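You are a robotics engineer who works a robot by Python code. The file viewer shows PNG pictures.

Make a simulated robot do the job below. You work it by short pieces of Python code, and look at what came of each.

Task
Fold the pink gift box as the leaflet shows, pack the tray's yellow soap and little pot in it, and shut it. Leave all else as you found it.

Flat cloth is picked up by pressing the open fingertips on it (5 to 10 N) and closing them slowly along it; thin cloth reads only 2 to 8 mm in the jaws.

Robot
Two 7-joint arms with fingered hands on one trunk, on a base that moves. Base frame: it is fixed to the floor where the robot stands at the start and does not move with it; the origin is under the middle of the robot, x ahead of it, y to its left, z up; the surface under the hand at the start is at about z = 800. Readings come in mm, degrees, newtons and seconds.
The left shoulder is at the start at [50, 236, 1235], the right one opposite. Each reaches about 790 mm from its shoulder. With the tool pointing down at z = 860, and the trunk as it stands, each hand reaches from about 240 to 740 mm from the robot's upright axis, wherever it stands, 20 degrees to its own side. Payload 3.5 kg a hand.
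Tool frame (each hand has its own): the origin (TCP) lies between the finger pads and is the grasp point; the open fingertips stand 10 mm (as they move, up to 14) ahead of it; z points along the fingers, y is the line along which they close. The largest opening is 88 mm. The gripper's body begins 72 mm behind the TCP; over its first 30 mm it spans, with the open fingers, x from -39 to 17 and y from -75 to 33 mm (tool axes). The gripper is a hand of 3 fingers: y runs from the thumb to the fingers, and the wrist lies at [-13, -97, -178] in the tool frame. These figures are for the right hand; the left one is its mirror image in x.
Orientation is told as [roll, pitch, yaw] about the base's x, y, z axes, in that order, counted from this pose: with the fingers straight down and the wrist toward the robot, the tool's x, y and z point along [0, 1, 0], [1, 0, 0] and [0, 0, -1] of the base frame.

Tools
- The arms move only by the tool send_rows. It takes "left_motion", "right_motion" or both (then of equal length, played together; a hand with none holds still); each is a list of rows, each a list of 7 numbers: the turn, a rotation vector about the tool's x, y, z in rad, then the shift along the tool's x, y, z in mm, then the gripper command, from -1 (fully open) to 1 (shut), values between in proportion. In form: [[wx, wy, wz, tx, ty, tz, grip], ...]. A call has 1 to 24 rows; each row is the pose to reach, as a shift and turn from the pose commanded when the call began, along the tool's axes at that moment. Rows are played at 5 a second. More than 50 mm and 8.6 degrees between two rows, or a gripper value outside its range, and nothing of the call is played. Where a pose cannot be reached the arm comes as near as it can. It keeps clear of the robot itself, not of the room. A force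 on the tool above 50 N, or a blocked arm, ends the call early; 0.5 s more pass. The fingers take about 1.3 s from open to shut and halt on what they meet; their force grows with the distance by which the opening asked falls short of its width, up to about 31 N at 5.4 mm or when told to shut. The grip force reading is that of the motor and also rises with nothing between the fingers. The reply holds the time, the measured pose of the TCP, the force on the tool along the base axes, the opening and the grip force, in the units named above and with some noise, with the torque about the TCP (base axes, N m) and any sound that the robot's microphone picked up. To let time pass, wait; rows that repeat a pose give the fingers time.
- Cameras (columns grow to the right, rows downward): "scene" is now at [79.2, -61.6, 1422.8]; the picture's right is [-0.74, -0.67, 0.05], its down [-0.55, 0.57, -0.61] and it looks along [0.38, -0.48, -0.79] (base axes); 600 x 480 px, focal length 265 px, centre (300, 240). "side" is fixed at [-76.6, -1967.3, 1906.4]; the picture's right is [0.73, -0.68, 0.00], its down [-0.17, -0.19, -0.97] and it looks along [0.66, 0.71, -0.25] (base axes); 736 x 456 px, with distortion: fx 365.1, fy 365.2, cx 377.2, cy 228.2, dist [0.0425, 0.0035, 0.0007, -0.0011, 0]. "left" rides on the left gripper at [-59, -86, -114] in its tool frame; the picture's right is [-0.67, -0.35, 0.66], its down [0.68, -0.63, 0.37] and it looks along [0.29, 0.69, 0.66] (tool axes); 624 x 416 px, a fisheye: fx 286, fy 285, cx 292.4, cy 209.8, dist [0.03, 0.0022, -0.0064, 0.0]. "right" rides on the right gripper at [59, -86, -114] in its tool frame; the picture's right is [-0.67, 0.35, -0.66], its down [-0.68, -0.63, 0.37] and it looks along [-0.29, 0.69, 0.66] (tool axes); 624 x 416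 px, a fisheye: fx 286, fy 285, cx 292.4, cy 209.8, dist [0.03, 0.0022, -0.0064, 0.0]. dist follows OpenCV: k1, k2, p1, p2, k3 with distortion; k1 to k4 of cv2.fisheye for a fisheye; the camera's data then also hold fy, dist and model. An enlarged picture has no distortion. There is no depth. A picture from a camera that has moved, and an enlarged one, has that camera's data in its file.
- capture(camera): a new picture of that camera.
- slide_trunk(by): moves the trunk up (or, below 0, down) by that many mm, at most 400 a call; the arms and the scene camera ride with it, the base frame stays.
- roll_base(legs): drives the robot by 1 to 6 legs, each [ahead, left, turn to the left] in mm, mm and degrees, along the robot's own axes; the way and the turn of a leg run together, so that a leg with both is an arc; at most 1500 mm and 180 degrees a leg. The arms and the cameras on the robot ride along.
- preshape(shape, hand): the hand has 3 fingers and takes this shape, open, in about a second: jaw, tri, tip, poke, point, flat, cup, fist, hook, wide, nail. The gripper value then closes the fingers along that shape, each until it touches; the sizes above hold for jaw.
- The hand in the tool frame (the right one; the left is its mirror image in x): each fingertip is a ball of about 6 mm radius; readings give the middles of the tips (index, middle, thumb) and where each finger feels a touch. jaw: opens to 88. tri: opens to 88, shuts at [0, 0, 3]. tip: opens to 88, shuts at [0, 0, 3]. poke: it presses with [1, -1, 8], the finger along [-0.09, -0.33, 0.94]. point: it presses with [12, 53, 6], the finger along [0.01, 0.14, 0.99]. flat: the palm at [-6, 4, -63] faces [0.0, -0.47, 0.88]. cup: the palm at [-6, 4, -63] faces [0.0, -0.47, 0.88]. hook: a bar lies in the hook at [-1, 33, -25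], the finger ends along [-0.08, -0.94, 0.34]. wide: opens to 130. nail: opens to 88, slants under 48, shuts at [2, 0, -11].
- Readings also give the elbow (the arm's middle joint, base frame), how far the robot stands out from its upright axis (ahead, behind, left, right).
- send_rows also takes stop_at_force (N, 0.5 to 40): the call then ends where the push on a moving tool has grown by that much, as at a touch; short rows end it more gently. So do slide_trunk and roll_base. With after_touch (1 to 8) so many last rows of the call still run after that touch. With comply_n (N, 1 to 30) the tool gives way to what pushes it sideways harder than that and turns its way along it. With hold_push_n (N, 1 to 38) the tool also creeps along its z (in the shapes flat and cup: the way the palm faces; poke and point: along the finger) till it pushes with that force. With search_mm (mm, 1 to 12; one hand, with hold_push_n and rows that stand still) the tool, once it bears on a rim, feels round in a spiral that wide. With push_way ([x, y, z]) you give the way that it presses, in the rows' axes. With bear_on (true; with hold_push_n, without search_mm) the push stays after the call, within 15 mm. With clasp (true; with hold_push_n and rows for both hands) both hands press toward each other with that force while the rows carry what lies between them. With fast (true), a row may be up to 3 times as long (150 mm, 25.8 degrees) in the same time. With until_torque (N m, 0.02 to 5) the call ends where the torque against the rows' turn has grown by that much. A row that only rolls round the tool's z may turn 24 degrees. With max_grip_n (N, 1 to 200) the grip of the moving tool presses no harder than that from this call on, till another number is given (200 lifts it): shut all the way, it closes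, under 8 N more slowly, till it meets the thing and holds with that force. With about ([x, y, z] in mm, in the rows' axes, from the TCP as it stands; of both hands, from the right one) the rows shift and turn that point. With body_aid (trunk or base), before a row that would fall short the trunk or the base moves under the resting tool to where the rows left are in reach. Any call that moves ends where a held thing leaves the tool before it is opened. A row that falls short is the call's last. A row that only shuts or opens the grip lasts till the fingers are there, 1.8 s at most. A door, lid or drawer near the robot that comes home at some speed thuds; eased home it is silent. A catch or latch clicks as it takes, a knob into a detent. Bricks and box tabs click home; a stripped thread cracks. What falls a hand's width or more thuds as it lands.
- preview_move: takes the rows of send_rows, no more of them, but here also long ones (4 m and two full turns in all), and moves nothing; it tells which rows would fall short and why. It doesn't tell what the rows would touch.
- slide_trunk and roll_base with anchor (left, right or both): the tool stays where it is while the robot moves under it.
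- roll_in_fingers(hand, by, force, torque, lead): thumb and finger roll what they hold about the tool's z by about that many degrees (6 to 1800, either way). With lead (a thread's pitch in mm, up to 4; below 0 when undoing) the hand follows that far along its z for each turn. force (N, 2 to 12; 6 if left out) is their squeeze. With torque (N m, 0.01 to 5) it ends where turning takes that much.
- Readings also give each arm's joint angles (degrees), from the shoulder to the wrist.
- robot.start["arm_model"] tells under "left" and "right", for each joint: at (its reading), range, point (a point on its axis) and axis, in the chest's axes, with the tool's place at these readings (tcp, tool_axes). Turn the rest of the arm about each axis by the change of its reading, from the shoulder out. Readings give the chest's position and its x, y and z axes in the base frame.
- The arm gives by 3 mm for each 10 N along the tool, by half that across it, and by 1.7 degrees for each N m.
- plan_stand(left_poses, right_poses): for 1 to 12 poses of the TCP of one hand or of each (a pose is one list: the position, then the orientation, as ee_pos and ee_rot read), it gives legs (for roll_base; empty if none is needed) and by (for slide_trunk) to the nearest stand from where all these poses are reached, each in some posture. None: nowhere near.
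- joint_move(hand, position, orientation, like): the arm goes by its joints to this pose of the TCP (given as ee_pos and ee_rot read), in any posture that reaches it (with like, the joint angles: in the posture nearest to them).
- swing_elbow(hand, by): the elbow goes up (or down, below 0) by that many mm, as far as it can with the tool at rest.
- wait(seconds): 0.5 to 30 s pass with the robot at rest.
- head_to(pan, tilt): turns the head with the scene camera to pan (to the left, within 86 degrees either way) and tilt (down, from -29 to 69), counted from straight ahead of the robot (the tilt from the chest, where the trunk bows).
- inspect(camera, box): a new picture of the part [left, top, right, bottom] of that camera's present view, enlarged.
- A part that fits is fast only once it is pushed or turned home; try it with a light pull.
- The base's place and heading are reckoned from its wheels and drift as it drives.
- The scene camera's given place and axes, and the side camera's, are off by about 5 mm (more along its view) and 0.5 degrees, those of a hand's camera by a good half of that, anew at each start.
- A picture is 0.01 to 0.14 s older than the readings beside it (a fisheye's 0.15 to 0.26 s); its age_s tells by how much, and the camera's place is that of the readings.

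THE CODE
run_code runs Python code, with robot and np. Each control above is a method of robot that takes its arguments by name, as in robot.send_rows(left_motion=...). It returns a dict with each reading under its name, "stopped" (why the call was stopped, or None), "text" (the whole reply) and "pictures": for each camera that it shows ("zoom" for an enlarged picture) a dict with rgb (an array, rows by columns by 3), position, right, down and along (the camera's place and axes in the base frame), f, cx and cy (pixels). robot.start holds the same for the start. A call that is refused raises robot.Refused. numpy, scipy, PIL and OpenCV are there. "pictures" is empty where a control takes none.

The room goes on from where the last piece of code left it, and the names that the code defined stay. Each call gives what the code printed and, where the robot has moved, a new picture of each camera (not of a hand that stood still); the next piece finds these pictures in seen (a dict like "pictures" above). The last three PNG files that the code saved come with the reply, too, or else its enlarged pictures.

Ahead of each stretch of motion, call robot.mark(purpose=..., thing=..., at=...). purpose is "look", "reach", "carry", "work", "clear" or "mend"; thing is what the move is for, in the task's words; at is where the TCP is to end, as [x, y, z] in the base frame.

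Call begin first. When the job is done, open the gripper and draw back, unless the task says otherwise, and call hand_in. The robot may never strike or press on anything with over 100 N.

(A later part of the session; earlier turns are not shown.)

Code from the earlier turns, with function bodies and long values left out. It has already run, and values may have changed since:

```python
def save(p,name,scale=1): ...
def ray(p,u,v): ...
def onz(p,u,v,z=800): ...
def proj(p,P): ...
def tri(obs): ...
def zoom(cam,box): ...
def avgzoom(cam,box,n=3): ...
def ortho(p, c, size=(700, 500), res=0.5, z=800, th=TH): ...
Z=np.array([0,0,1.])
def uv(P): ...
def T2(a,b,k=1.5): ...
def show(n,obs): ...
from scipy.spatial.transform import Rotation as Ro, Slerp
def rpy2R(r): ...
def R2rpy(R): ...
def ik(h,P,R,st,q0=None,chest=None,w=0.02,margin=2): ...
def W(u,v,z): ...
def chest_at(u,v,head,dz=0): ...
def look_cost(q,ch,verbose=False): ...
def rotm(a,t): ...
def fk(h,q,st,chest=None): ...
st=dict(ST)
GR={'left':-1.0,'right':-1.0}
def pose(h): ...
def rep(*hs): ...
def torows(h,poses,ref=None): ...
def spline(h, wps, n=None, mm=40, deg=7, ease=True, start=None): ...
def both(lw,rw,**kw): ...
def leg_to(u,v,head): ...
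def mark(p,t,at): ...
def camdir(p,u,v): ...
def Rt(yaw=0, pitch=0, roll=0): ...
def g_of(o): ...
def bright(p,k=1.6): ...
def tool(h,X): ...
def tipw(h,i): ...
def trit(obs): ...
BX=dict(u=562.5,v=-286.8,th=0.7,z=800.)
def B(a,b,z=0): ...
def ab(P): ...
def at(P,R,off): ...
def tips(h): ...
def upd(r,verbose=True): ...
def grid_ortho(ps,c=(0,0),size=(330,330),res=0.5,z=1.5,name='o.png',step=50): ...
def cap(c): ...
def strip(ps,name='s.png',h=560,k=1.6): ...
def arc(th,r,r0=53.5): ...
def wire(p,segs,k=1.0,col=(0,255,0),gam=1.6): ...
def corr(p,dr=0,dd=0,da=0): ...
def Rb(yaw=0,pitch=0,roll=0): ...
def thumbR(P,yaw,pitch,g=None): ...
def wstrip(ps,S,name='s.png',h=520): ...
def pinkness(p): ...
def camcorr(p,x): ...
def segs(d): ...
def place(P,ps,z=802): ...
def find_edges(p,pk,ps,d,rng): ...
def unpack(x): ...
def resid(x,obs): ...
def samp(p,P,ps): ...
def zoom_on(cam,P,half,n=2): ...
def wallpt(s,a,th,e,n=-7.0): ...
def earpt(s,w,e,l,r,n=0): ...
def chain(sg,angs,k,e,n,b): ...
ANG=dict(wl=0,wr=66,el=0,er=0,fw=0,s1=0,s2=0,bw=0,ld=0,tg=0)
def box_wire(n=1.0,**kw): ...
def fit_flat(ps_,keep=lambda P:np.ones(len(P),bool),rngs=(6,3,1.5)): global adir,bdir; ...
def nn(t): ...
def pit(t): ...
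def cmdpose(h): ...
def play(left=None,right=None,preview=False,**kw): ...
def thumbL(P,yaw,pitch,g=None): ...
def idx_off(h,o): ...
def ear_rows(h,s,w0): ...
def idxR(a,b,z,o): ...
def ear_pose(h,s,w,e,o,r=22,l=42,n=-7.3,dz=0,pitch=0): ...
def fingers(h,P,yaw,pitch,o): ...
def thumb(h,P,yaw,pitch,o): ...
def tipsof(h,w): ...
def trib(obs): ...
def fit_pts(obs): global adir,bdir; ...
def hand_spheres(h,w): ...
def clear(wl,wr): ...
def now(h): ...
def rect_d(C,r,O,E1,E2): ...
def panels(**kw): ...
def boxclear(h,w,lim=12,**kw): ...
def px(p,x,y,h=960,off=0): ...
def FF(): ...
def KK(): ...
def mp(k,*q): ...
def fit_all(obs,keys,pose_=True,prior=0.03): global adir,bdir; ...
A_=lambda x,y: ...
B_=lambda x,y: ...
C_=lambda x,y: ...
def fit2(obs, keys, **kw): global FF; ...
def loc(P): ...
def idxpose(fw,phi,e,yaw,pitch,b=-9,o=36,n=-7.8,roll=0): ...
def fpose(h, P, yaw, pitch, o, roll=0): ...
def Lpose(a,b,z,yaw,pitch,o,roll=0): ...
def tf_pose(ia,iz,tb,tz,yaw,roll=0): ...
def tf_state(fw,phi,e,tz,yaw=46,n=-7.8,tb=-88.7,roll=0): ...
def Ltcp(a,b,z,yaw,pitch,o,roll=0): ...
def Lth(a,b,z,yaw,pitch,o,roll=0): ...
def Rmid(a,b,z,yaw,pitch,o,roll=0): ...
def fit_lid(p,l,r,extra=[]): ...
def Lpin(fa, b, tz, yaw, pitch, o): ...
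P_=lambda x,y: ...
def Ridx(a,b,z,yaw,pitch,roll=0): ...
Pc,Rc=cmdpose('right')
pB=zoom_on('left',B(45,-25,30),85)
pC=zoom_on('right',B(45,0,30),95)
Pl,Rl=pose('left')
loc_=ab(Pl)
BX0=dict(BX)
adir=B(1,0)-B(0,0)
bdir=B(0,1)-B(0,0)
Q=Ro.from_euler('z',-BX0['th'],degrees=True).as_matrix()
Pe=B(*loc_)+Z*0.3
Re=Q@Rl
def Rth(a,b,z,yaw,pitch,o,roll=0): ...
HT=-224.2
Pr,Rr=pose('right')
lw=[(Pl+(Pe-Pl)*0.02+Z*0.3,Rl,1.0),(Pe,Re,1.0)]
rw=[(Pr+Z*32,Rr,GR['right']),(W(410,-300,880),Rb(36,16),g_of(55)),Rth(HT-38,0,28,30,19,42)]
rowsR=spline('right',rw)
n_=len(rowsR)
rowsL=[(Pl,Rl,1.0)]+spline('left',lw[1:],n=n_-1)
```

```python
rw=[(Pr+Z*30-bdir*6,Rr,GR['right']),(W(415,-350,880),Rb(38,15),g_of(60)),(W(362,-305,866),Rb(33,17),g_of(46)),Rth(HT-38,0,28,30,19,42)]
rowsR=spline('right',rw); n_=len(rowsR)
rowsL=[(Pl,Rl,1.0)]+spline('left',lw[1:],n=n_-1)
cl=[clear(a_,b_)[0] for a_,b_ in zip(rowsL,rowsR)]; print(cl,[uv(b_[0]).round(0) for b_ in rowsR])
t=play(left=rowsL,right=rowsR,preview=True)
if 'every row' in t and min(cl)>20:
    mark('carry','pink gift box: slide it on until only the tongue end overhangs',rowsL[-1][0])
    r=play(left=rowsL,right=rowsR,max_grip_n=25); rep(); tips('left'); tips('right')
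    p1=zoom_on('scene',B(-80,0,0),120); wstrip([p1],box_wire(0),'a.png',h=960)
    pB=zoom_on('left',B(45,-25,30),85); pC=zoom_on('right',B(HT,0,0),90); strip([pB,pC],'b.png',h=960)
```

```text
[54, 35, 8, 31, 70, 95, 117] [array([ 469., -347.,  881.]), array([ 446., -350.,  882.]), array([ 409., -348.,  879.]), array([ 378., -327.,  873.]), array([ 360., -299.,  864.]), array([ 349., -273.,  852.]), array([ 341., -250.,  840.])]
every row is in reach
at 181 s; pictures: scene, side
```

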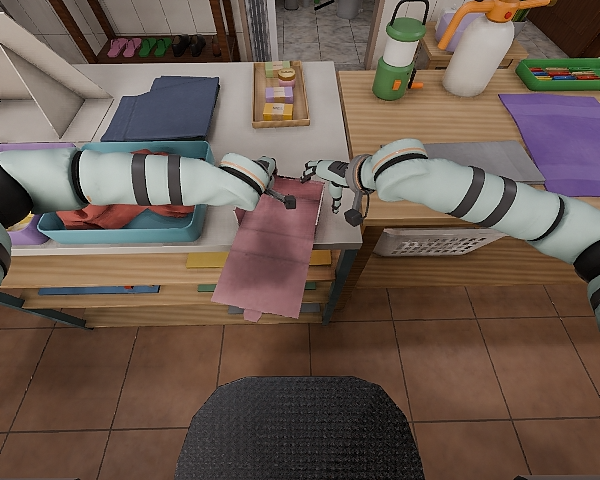

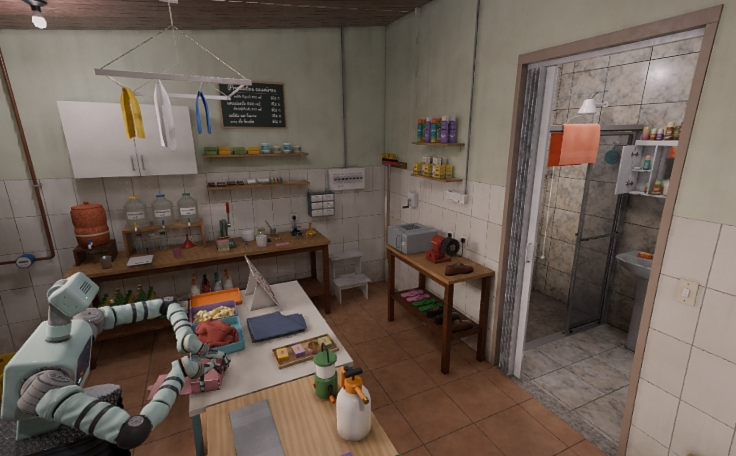

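```python
rw=[(Pr+Z*28-bdir*14,Rr,GR['right']),(W(415,-372,876),Rb(38,15),g_of(60)),(W(360,-315,862),Rb(33,17),g_of(46)),Rth(HT-38,0,28,30,19,42)]
rowsR=spline('right',rw); n_=len(rowsR)
rowsL=[(Pl,Rl,1.0)]+spline('left',lw[1:],n=n_-1)
cl=[clear(a_,b_)[0] for a_,b_ in zip(rowsL,rowsR)]; print(cl,[uv(b_[0]).round(0) for b_ in rowsR])
t=play(left=rowsL,right=rowsR,preview=True)
if 'every row' in t and min(cl)>20:
    mark('carry','pink gift box: slide it on until only the tongue end overhangs',rowsL[-1][0])
    r=play(left=rowsL,right=rowsR,max_grip_n=25); rep(); tips('left'); tips('right')
    p1=zoom_on('scene',B(-80,0,0),120); wstrip([p1],box_wire(0),'a.png',h=960)
    pB=zoom_on('left',B(45,-25,30),85); pC=zoom_on('right',B(HT,0,0),90); strip([pB,pC],'b.png',h=960)
```

```text
[62, 41, 32, 43, 72, 98, 117] [array([ 469., -355.,  880.]), array([ 440., -364.,  879.]), array([ 406., -371.,  874.]), array([ 375., -343.,  868.]), array([ 358., -307.,  860.]), array([ 348., -276.,  850.]), array([ 341., -250.,  840.])]
every row is in reach
  * left_touch [[-5.1, 4.2, 0.5], [10.5, 6.3, 2.2], [2.6, -4.7, 2.0]]
left uv [ 638.4 -222.4  820.3] rpy [  0.2 -10.6 -12. ] F(uvz) [ 0.9  0.2 -0.2] open 8.1 gf 24.3 q [ 89.  32. -83.  68.  57. -69. 100.]
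right uv [ 342.8 -246.7  840. ] rpy [ -0.2 -18.9  12.6] F(uvz) [0.6 0.1 0.2] open 52.0 gf 0.1 q [  55.   28.  -65.  130.   35. -103.   94.]
left tips(abz) idx [64.9 35.2 19.3] thumb [47.7 42.7 18.2] tool [[-5.2, 7.8, 2.0], [9.9, 8.9, 1.4], [3.9, -8.5, 0.0]]
right tips(abz) idx [-220.    32.7   45.3] thumb [-260.2    3.7   28.9] tool [[5.4, 25.9, 2.7], [-9.0, 46.5, 3.3], [0.4, -26.1, 2.3]]
at 183 s; pictures: scene, right, left, side, a.png, b.png
```

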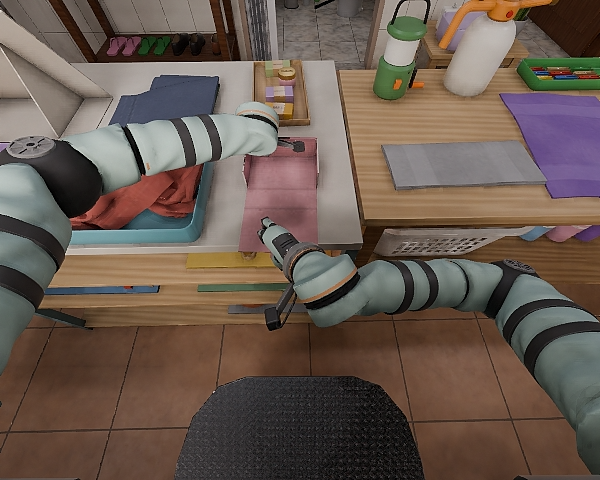

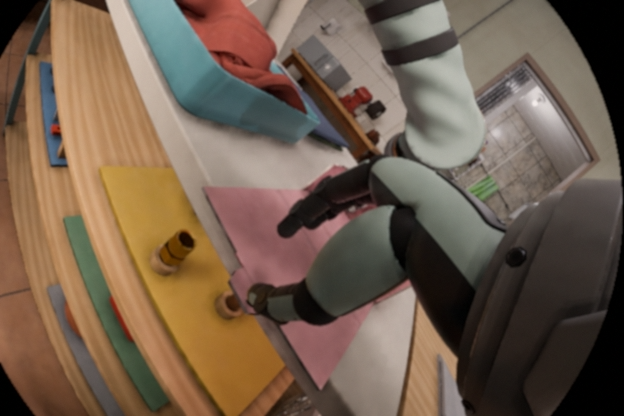

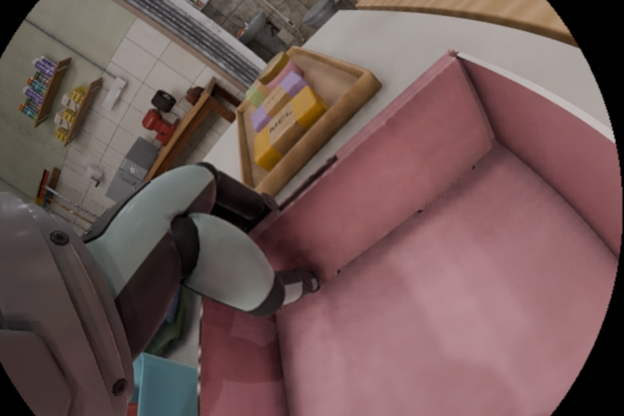

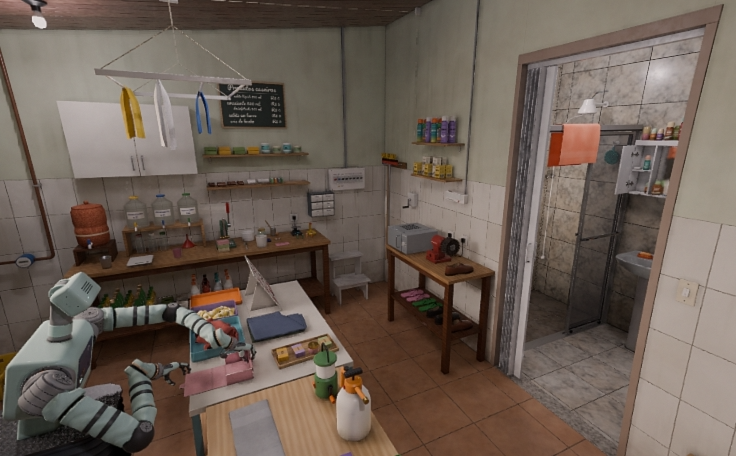

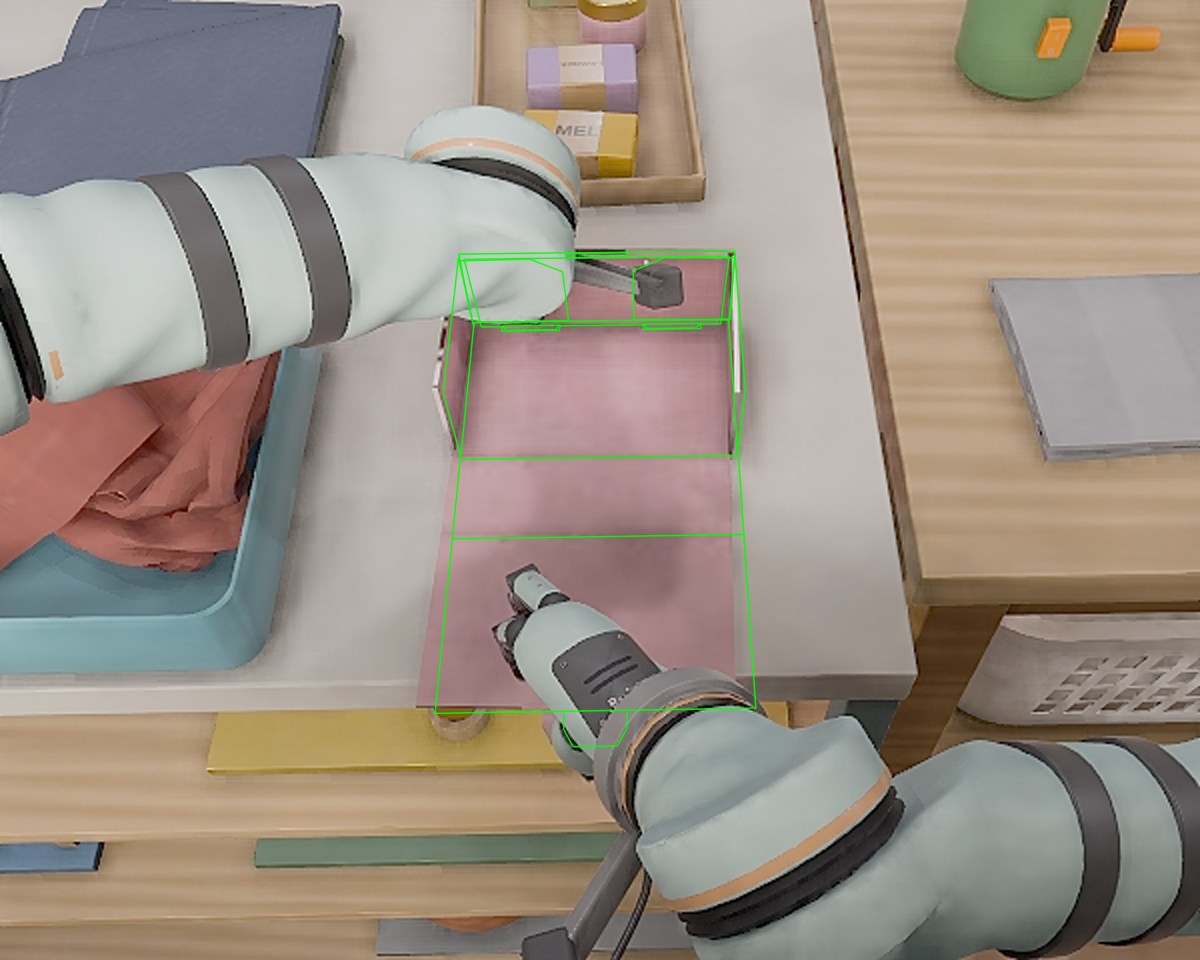

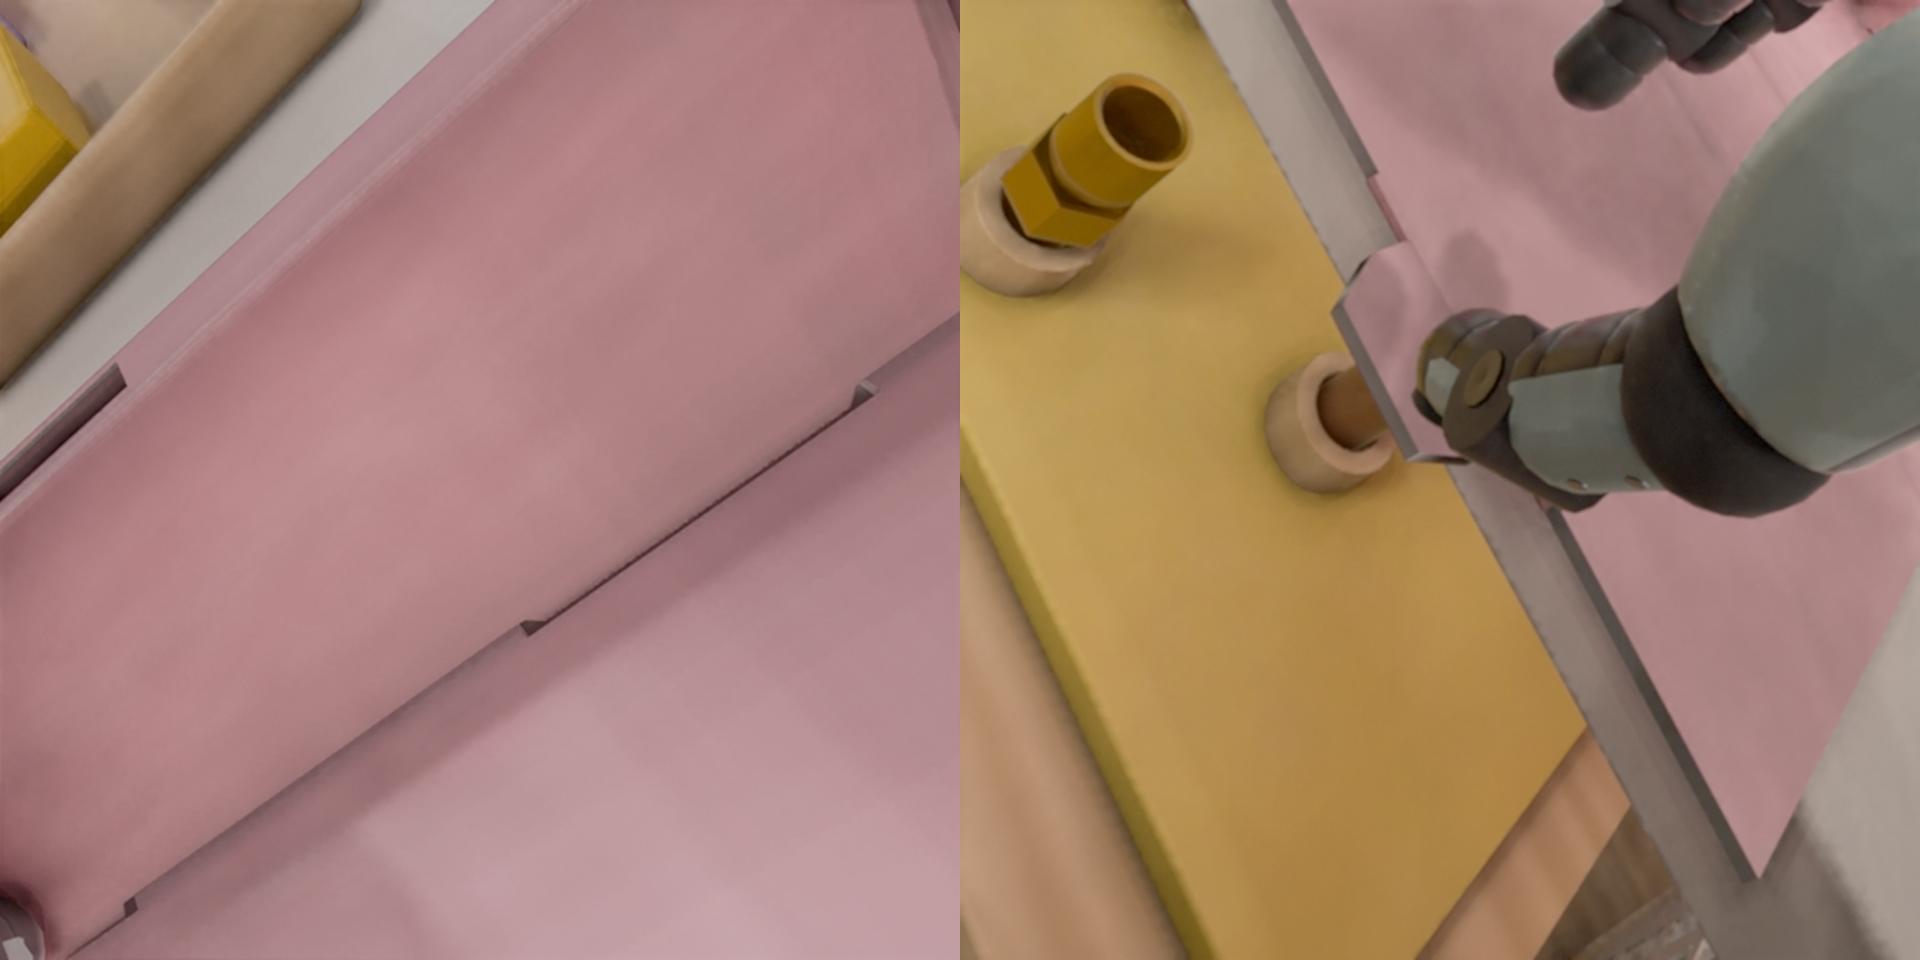

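```python
obs=[(p1,P_(416.5,706),('B',-222.9,81.7,2)),(p1,P_(731,455),('B',-56.8,-81.3,2)),(p1,P_(456,451),('B',-56.8,81.3,2)),(p1,P_(737,391),('wr',-54.6,53.4,0)),(p1,P_(435,389),('wl',-54.6,53.4,0)),
(pC,C_(1759,878),('B',-222.9,-81.7,2.5)),(pC,C_(1340,306),('B',-242.9,11,2.5)),(pC,C_(1417,455),('B',-242.9,-11,2.5)),(pC,C_(1407,241),('B',-224.2,16,2.5))]
P_=lambda x,y:px(p1,x,y)
obs=[(o[0],o[1],o[2]) for o in obs]
fit_all(obs,[]); tips('right'); tips('left')
for nm,xy in(('tipL',(1340,306)),('tipR',(1417,455)),('rootL',(1407,241)),('cornerR',(1759,878))): print(nm,ab(onz(pC,*C_(*xy),803.0)).round(1))
print('table edge a',ab(W(376.4,-255,800))[0])
p2=zoom_on('right',B(HT,0,0),45); wstrip([p2],box_wire(1.25),'b.png',h=960)
```

```text
pose [ 582.8 -259.8   -1.8] {}
[0.1 1.5 2.5 0.5 1.1 0.5 0.6 0.6 0.5]
right tips(abz) idx [-221.6   23.5   45.3] thumb [-260.9   -6.8   28.9] tool [[5.4, 25.9, 2.7], [-9.0, 46.5, 3.3], [0.4, -26.1, 2.3]]
left tips(abz) idx [63.  35.1 19.3] thumb [45.6 42.  18.2] tool [[-5.2, 7.8, 2.0], [9.9, 8.9, 1.4], [3.9, -8.5, 0.0]]
tipL [-243.6   10.8    2.5]
tipR [-243.7  -11.     2.5]
rootL [-224.8   15.7    2.5]
cornerR [-223.3  -81.2    2.5]
table edge a -206.4834630854694
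at 183 s; pictures: b.png
```

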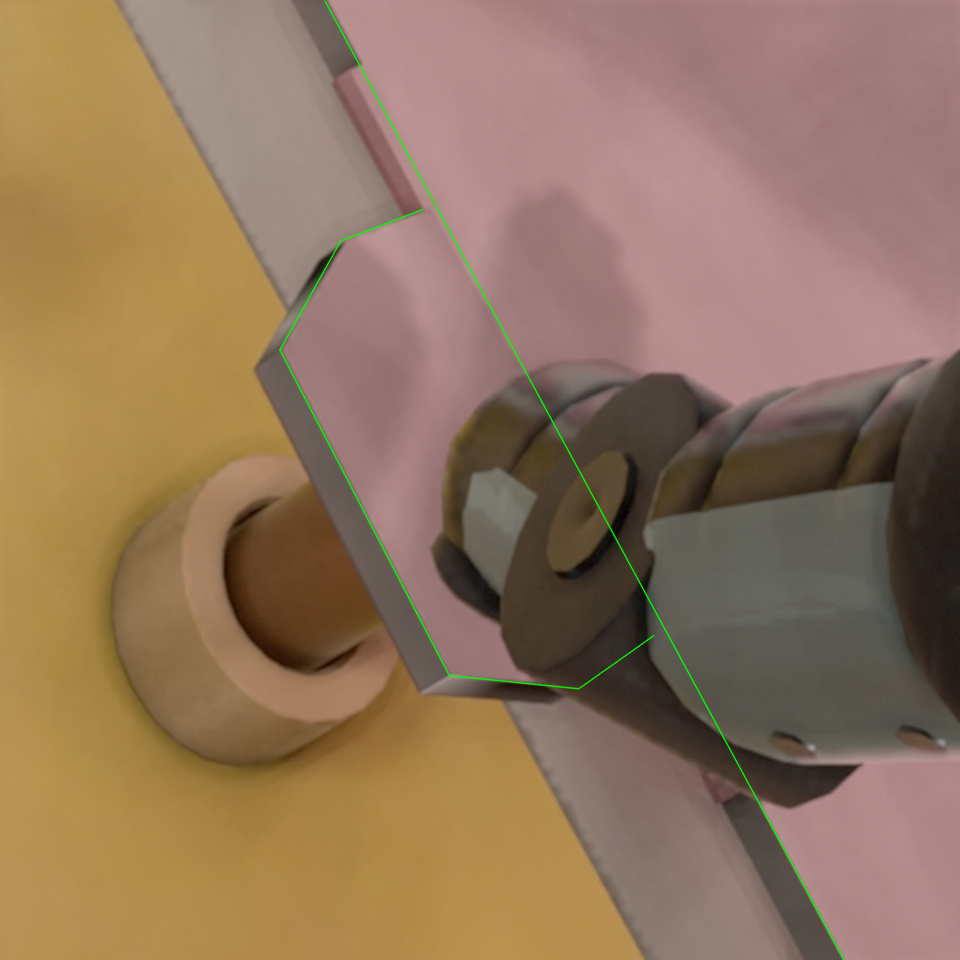

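```python
TTr=np.array([0.4,-26.1,2.3])
def Rt_(a,b,z,yaw,pitch):
    R=Rb(yaw,pitch); return (at(B(a,b,z),R,TTr),R,GR['right'])
path=[(-259,-3,10,19),(-255,0,-5,19),(-251,0,-9,19),(-247,0,-9,19),(-246.3,0,-5.5,15),(-245.3,0,-1,10),(-242.5,0,4,4),(-238,0,8,0),(-233,0,10,0),(-229,0,12,0),(-225,0,13.5,0)]
rowsR=[Rt_(a,b,z,32,p) for a,b,z,p in path]
print([ab(w[0]+w[1]@[5.4,25.9,2.7]).round(1).tolist() for w in rowsR])
t=play(right=rowsR,preview=True)
if 'every row' in t:
    mark('work','pink gift box: crease the tongue',rowsR[-1][0])
    r=play(right=rowsR[:4]); rep('right'); tips('right')
    pq=zoom_on('right',B(HT,0,0),50)
    r=play(right=rowsR[4:]); rep(); tips('right')
    pC=zoom_on('right',B(HT,0,8),50); strip([pq,pC],'b.png',h=960)
```

```text
[[-219.8, 27.4, 26.6], [-215.8, 30.4, 11.6], [-211.8, 30.4, 7.6], [-207.8, 30.4, 7.6], [-206.3, 30.9, 7.6], [-204.5, 31.4, 7.6], [-201.1, 31.7, 7.2], [-196.6, 31.8, 7.6], [-191.6, 31.8, 9.6], [-187.6, 31.8, 11.6], [-183.6, 31.8, 13.1]]
every row is in reach
  * left_touch [[-2.8, 4.3, 2.4], [10.8, 5.8, 2.5], [3.3, -5.5, 2.7]]
  * right_touch [None, [-10.8, 25.3, 10.3], None]
right uv [ 355.8 -240.6  804. ] rpy [  0.3 -19.4  12.6] F(uvz) [-1.7  1.2  4.5] open 40.3 gf 0.1 q [ 54.  28. -68. 124.  27. -92.  92.]
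right tips(abz) idx [-208.4   29.5    9.9] thumb [-248.3   -0.7   -8.7] tool [[4.8, 26.1, 2.4], [-9.6, 26.0, 2.2], [0.1, -27.1, 3.4]]
  * left_touch [[-6.4, 5.9, 2.2], [11.1, 7.0, 3.3], [1.8, -1.9, 0.9]]
  * right_touch [None, None, [3.6, -26.8, 5.1]]
left uv [ 640.  -222.3  820.9] rpy [  0.3 -11.  -11.9] F(uvz) [12.2  1.9  2.6] open 7.8 gf 25.0 q [ 89.  32. -83.  68.  57. -69. 100.]
right uv [ 375.3 -241.4  819.2] rpy [ 0.7  0.1 12.9] F(uvz) [-14.6  -3.5   9.9] open 35.2 gf 0.1 q [  64.   25.  -59.  114.   62. -104.   88.]
right tips(abz) idx [-199.8   22.4   17.5] thumb [-234.2   -0.2   15.5] tool [[4.5, 12.6, 1.2], [-9.0, 17.3, 1.6], [3.7, -28.5, 3.3]]
at 187 s; pictures: scene, right, side, b.png
```

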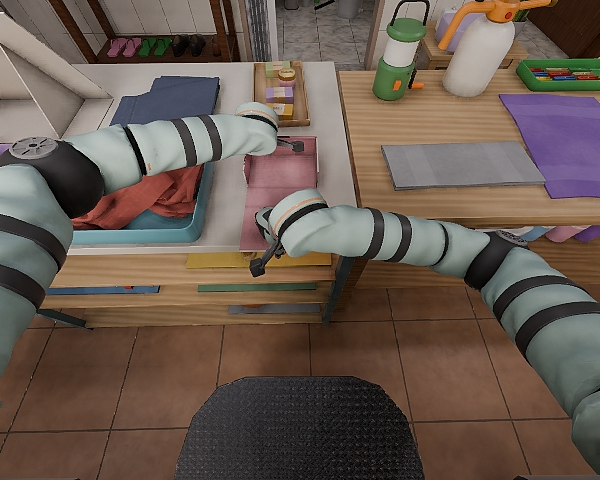

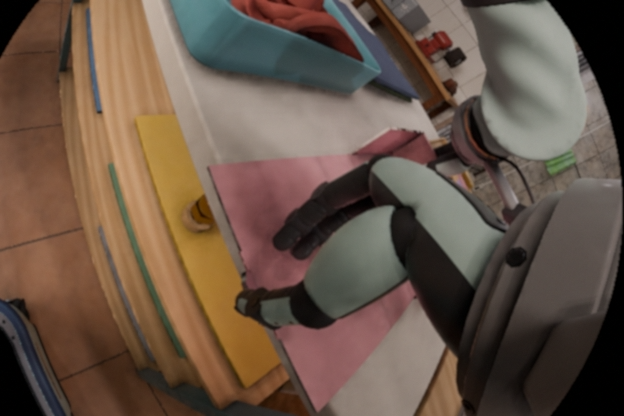

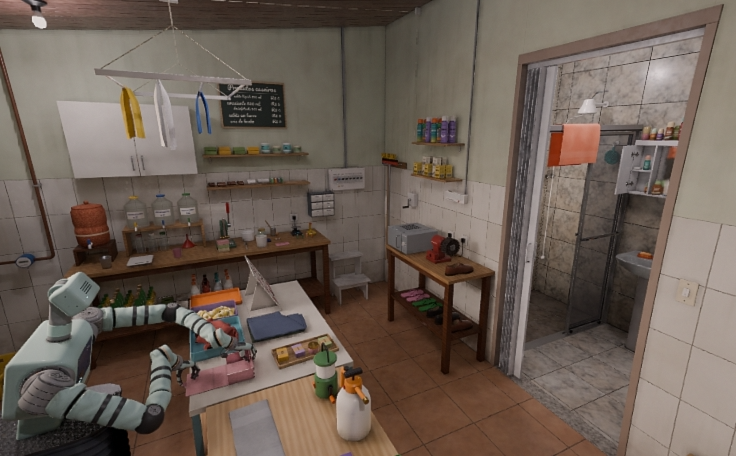

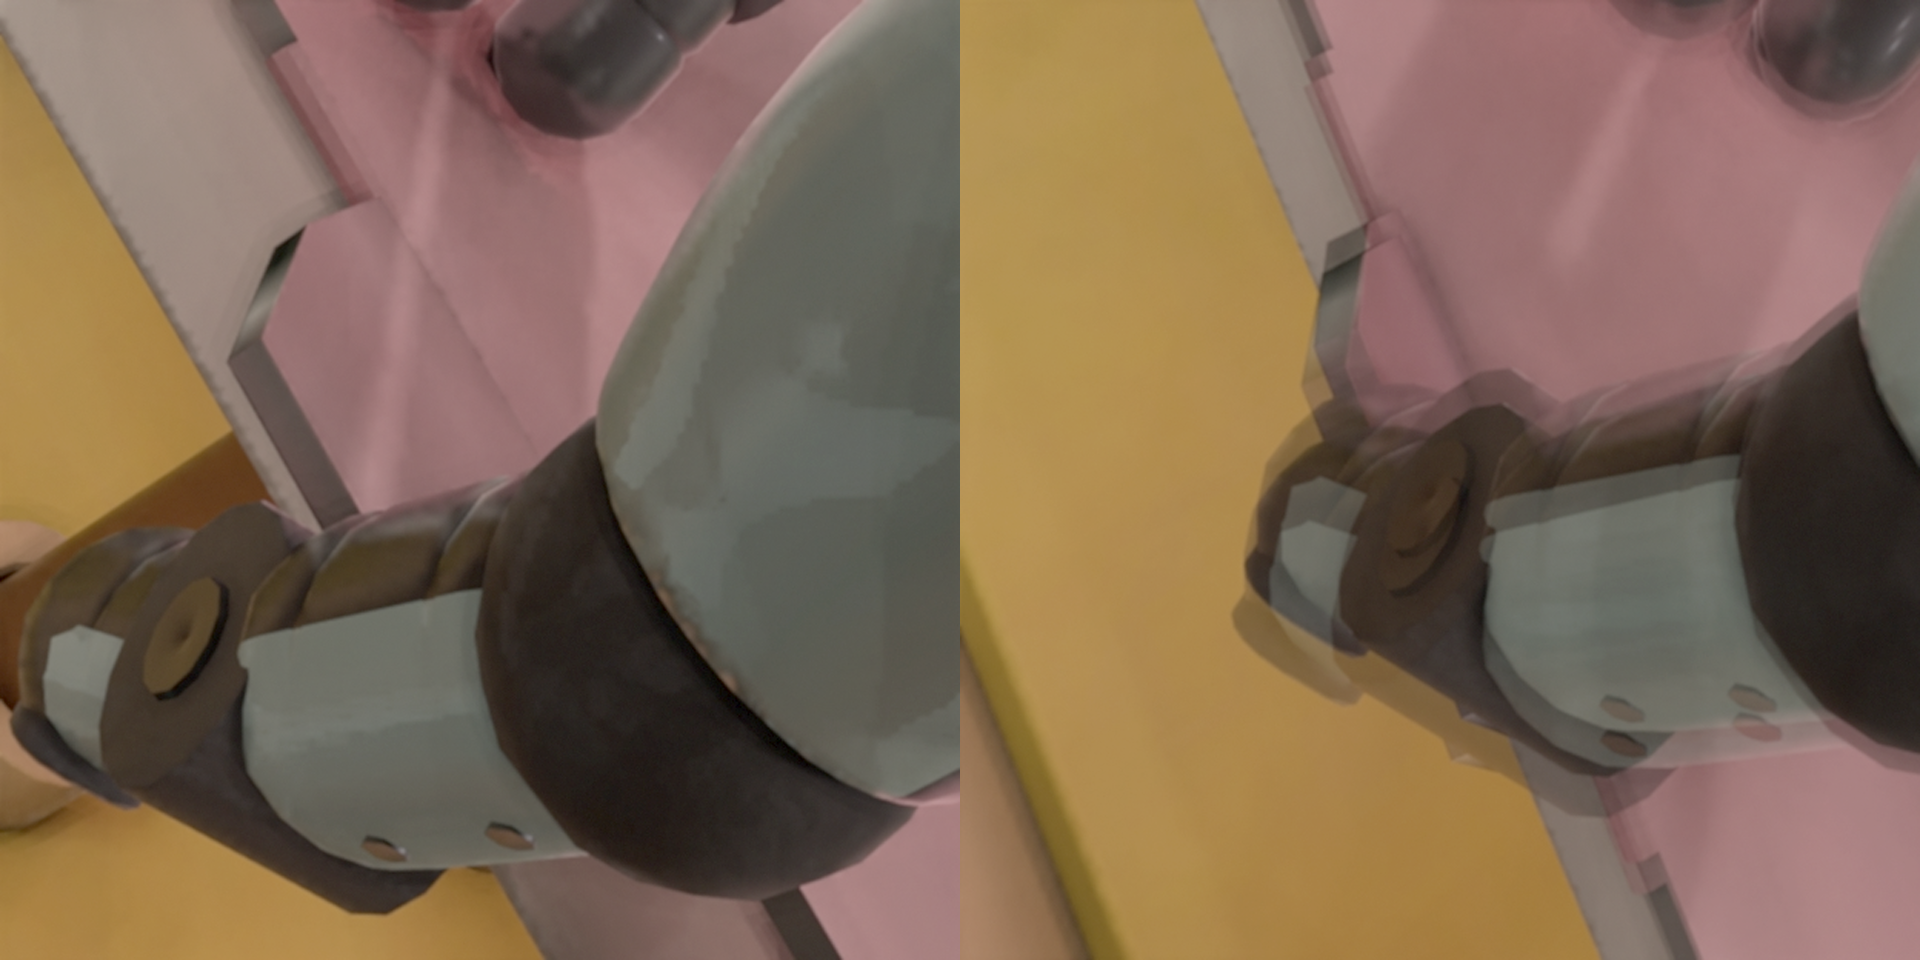

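```python
pC=zoom_on('right',B(HT+10,0,8),60); pS=zoom_on('side',B(-150,0,10),120); pA=zoom_on('scene',B(-120,0,0),110)
strip([pC,pS],'b.png',h=700); wstrip([pA],box_wire(0),'a.png',h=960)
print(r['text'][:1800])
```

```text
clock: 186.4
left_ee_pos: [544.2, -403.5, 820.9]
left_ee_rot: [0.3, -11.0, -11.9]
left_wrist_force: [12.2, -1.8, 2.6]
left_torque: [-0.01, -0.06, -0.04]
left_opening: 7.8
left_grip_force: 25.0
left_shape: jaw
left_fingertips: [[-6.3, 8.8, 3.1], [11.7, 11.1, 3.1], [1.6, -5.8, 1.5]]
left_touch: [[-6.4, 5.9, 2.2], [11.1, 7.0, 3.3], [1.8, -1.9, 0.9]]
left_joint angles: [89.0, 31.9, -82.9, 67.5, 56.6, -68.7, 100.1]
left_elbow: [305.0, -106.4, 1055.5]
right_ee_pos: [285.9, -342.6, 819.2]
right_ee_rot: [0.7, 0.1, 12.9]
right_wrist_force: [-15.0, 1.0, 9.9]
right_torque: [0.0, 0.35, -0.04]
right_opening: 35.2
right_grip_force: 0.1
right_shape: jaw
right_fingertips: [[4.5, 12.6, 1.2], [-9.0, 17.3, 1.6], [3.7, -28.5, 3.3]]
right_touch: [-, -, [3.6, -26.8, 5.1]]
right_joint angles: [64.0, 24.7, -59.4, 113.7, 61.6, -103.6, 88.5]
right_elbow: [81.2, -632.4, 929.8]
right joints allow a turn about the tool's z of: [40.0, -100.0]
trunk travel left (down, up): [-174.0, 280.0]
robot x, y, heading: [-153.7, -252.8, -18.0]
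stands out: [745.0, 256.0, 353.0, 348.0]
chest position: [-118.7, -266.4, 1095.4]
chest axes: [[0.93, -0.3039, -0.2068], [0.3107, 0.9505, 0.0004], [0.1964, -0.0646, 0.9784]]
head pan, tilt: [-0.1, 48.0]
at 189 s; pictures: b.png, a.png
```

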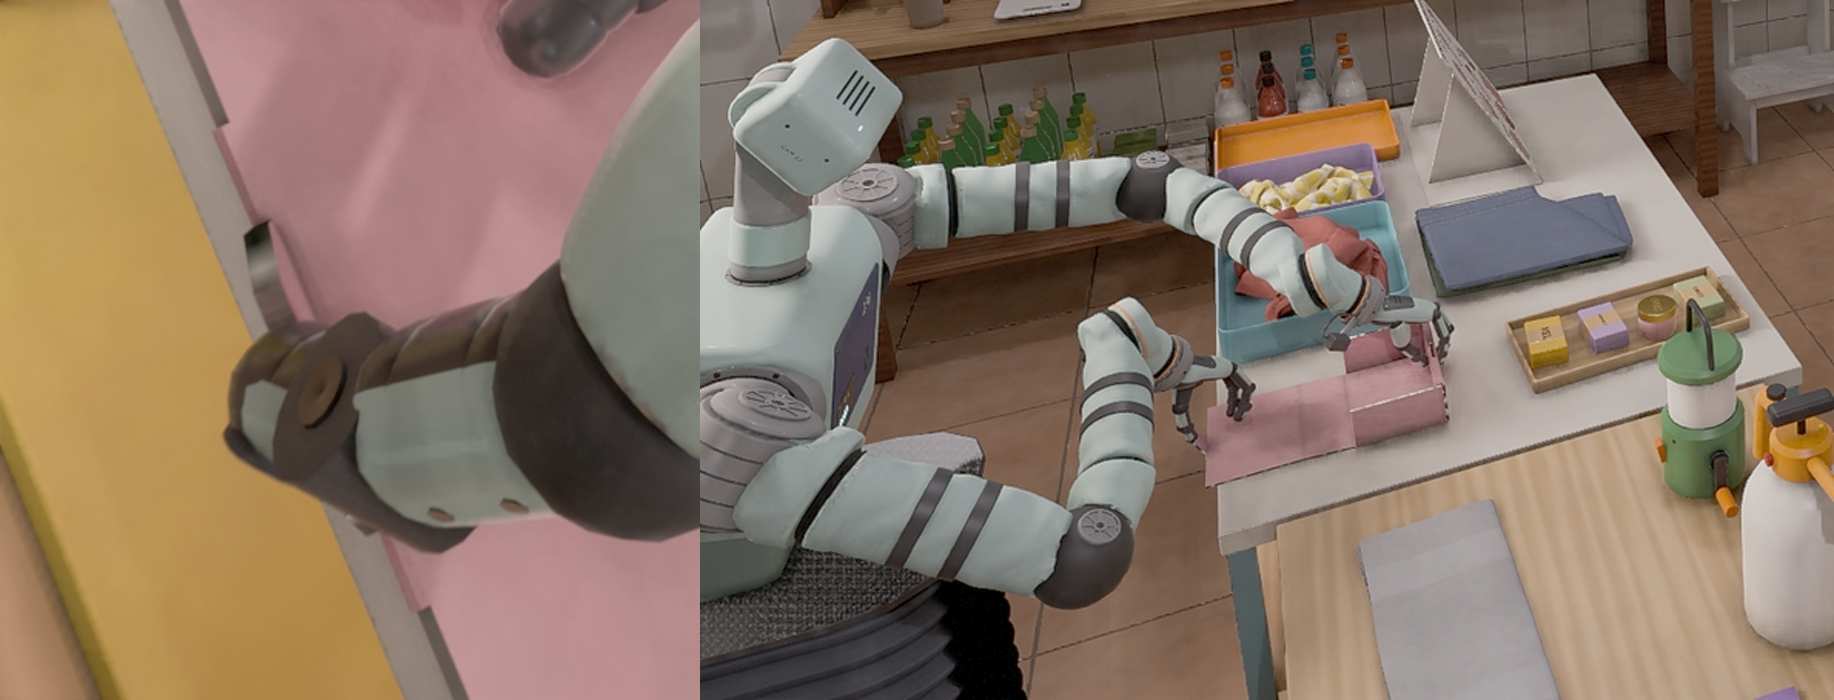

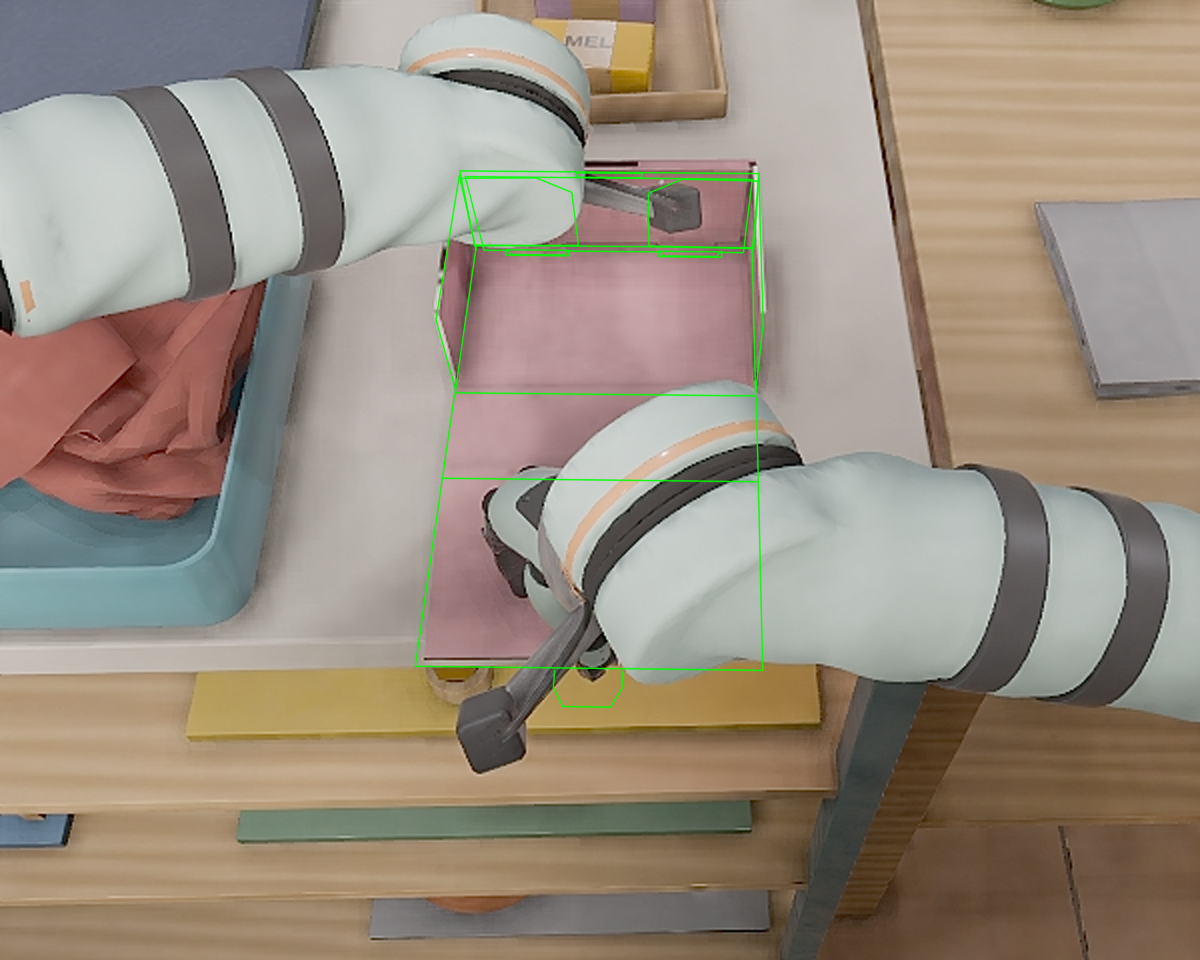

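```python
rowsR=[Rth(-240,0,19,32,6,48),Rth(-252,0,17,32,13,58),Rth(-260,0,8,32,20,64),Rth(-259,0,0,32,24,64)]
print(np.round(torows('right',rowsR,cmdpose('right')),2))
mark('mend','pink gift box: thumb behind the tongue again',rowsR[-1][0])
r=play(right=rowsR); rep(); tips('right')
pC=zoom_on('right',B(HT+10,10,8),95); pA=zoom_on('scene',B(-120,0,0),110)
wstrip([pC],box_wire(1.25),'b.png',h=960); wstrip([pA],box_wire(0),'a.png',h=960)
```

```text
[[ -0.1   0.    0.    8.3  -9.   -9.2  -0.1]
 [ -0.2  -0.   -0.   14.7 -15.2 -11.9  -0.3]
 [ -0.3  -0.   -0.   18.9 -20.8  -7.9  -0.5]
 [ -0.4   0.    0.   18.4 -21.1  -2.3  -0.5]]
  * left_touch [[-4.1, 3.9, 1.8], [11.6, 5.6, 1.4], [1.7, -4.6, 1.7]]
left uv [ 637.3 -224.   819.4] rpy [  0.3 -10.6 -12. ] F(uvz) [ 0.6 -0.1  0. ] open 8.1 gf 25.0 q [ 89.  32. -83.  68.  57. -69. 100.]
right uv [ 351.2 -235.5  820.3] rpy [  0.3 -24.1  12.6] F(uvz) [-0.4  0.6  0. ] open 65.8 gf 0.0 q [ 54.  28. -70. 126.  22. -93.  95.]
right tips(abz) idx [-205.5   40.1   31.1] thumb [-261.2   -0.1    1.3] tool [[5.5, 36.5, 4.0], [-9.3, 37.0, 3.7], [0.7, -38.2, 3.2]]
at 190 s; pictures: scene, right, side, b.png, a.png
```

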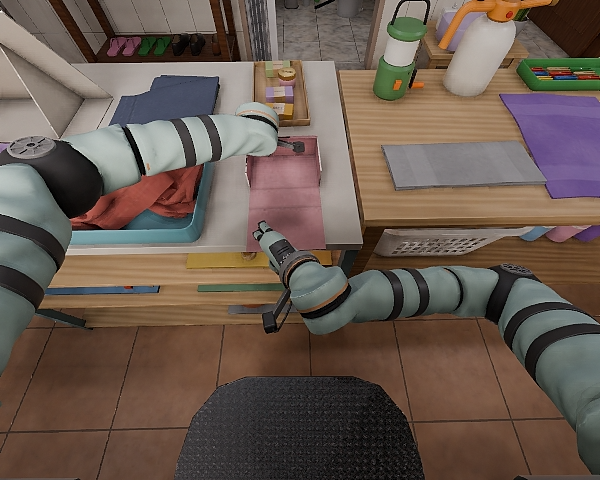

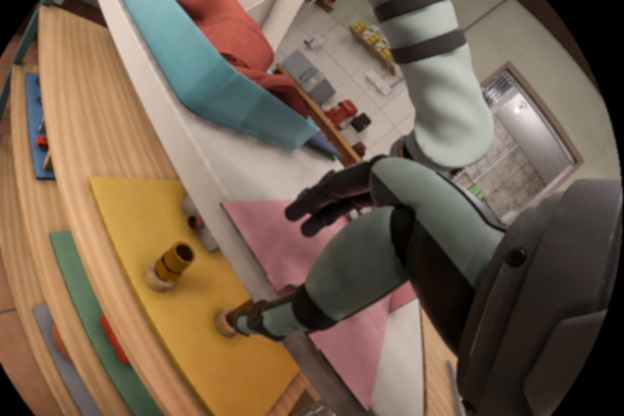

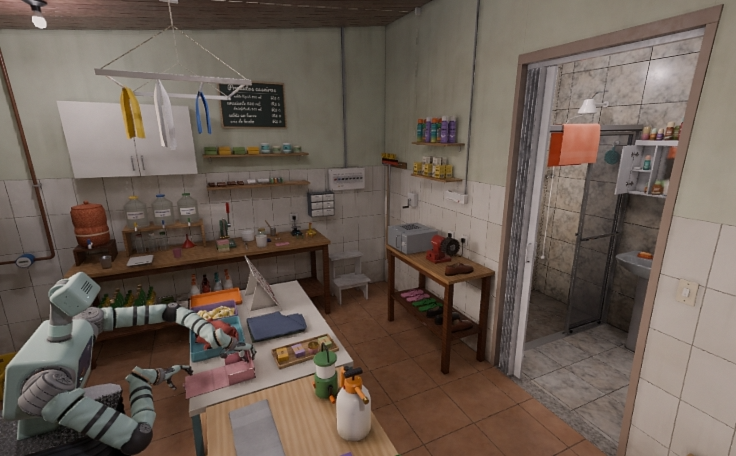

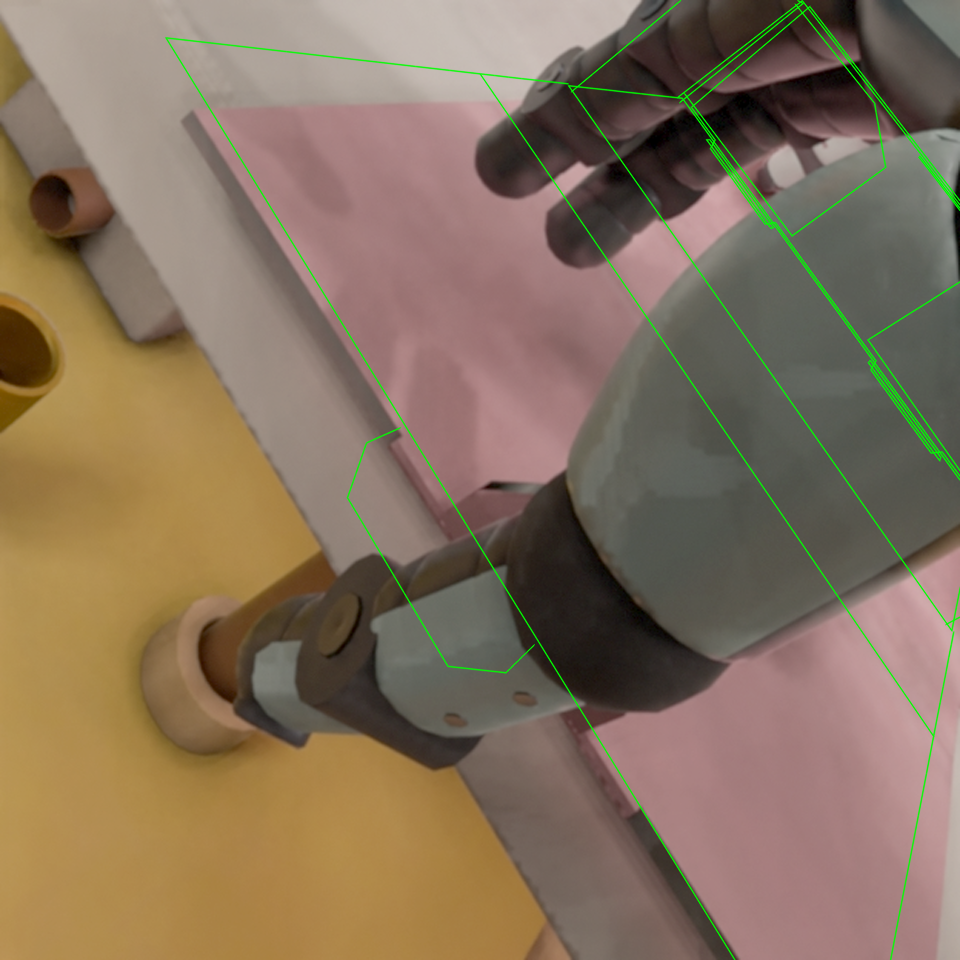

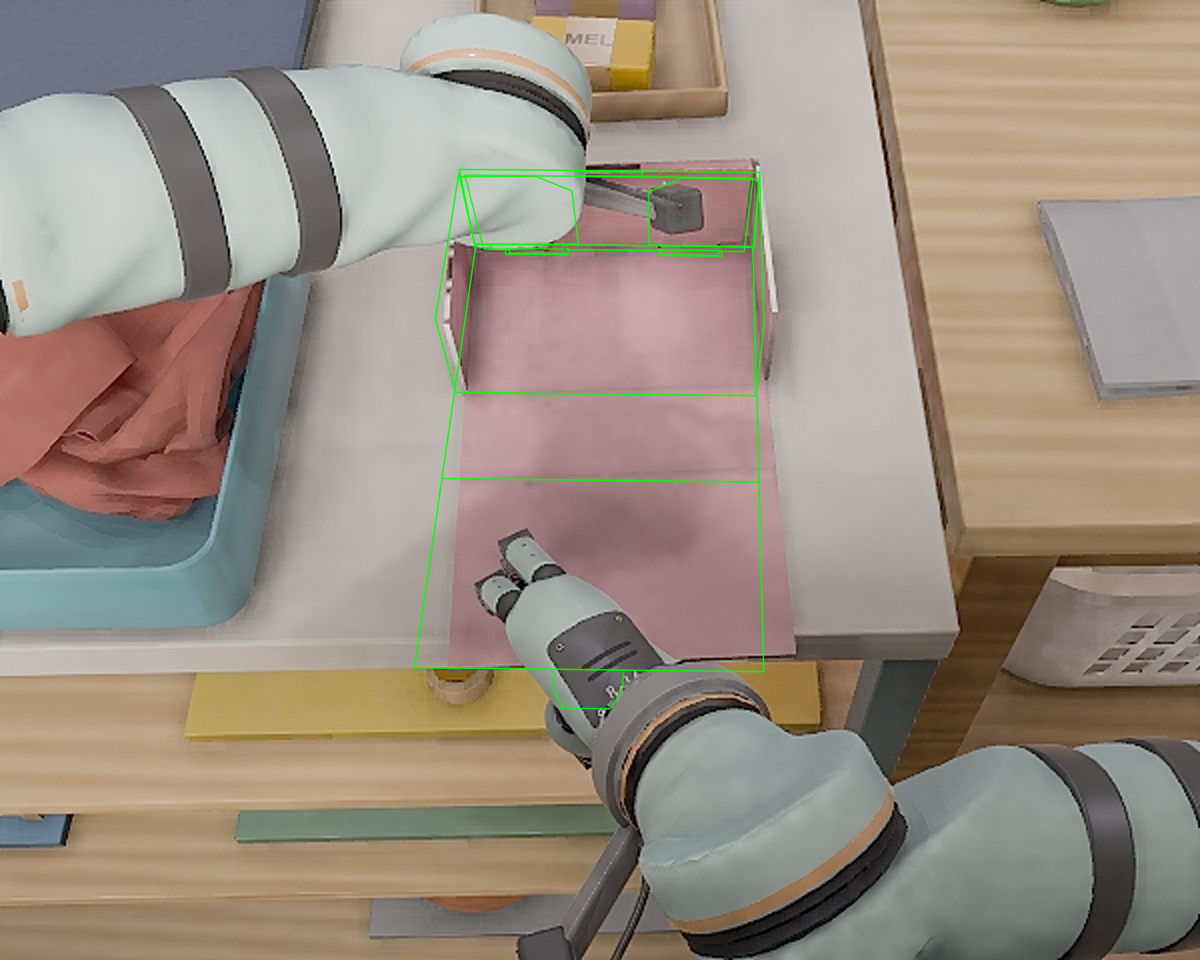

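```python
A_=lambda x,y:px(pA,x,y); Cs=lambda x,y:px(pC,x,y)
ANG.update(tg=90)
obs=[(pA,A_(794,655),('B',-222.9,-81.7,2)),(pA,A_(448,664),('B',-222.9,81.7,2)),(pA,A_(768,381),('B',-56.8,-81.3,2)),(pA,A_(466,390),('B',-56.8,81.3,2)),(pA,A_(775,311),('wr',-54.6,53.4,0)),(pA,A_(756,161),('wr',53,53.4,0)),
(pC,Cs(193,110),('B',-222.9,81.7,2.5)),(pC,Cs(400,433),('B',-222.9,27,2.5)),(pC,Cs(641,808),('B',-222.9,-27,2.5)),(pC,Cs(487,485),('K',2,9,0,16))]
fit_all(obs,['tg'],prior=0.003); tips('right')
pS=zoom_on('side',B(HT,0,10),45); p2=zoom_on('right',B(HT,0,10),40); pL=zoom_on('left',B(-100,0,10),120)
wstrip([p2],box_wire(0),'b.png',h=800); strip([pS],'a.png',h=800)
```

```text
pose [ 587.  -262.8    1. ] {'tg': 61.6}
[1.1 2.3 1.9 1.1 0.7 3.5 3.4 3.9 3.6 1.5]
right tips(abz) idx [-207.5   53.1   31.1] thumb [-265.    15.7    1.3] tool [[5.5, 36.5, 4.0], [-9.3, 37.0, 3.7], [0.7, -38.2, 3.2]]
Traceback (most recent call last):
  File "code50", line 13, in zoom_on
    p=_zoom_on(cam,P,half,n); return camcorr(p,CC[cam]) if cam in CC else p
  File "code31", line 22, in zoom_on
    return avgzoom(cam,box,n)
  File "code6", line 5, in avgzoom
    z=zoom(cam,box); ims.append(z['rgb'].astype(float))
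  File "code3", line 36, in zoom
    def zoom(cam,box): return robot.inspect(camera=cam,box=[int(b) for b in box])['pictures']['zoom']
                              ~~~~~~~~~~~~~^^^^^^^^^^^^^^^^^^^^^^^^^^^^^^^^^^^^^^
Refused: 424 is not a number from 0 to 416
at 190 s; pictures: 920_zoom.png, 922_zoom.png, 923_zoom.png
```

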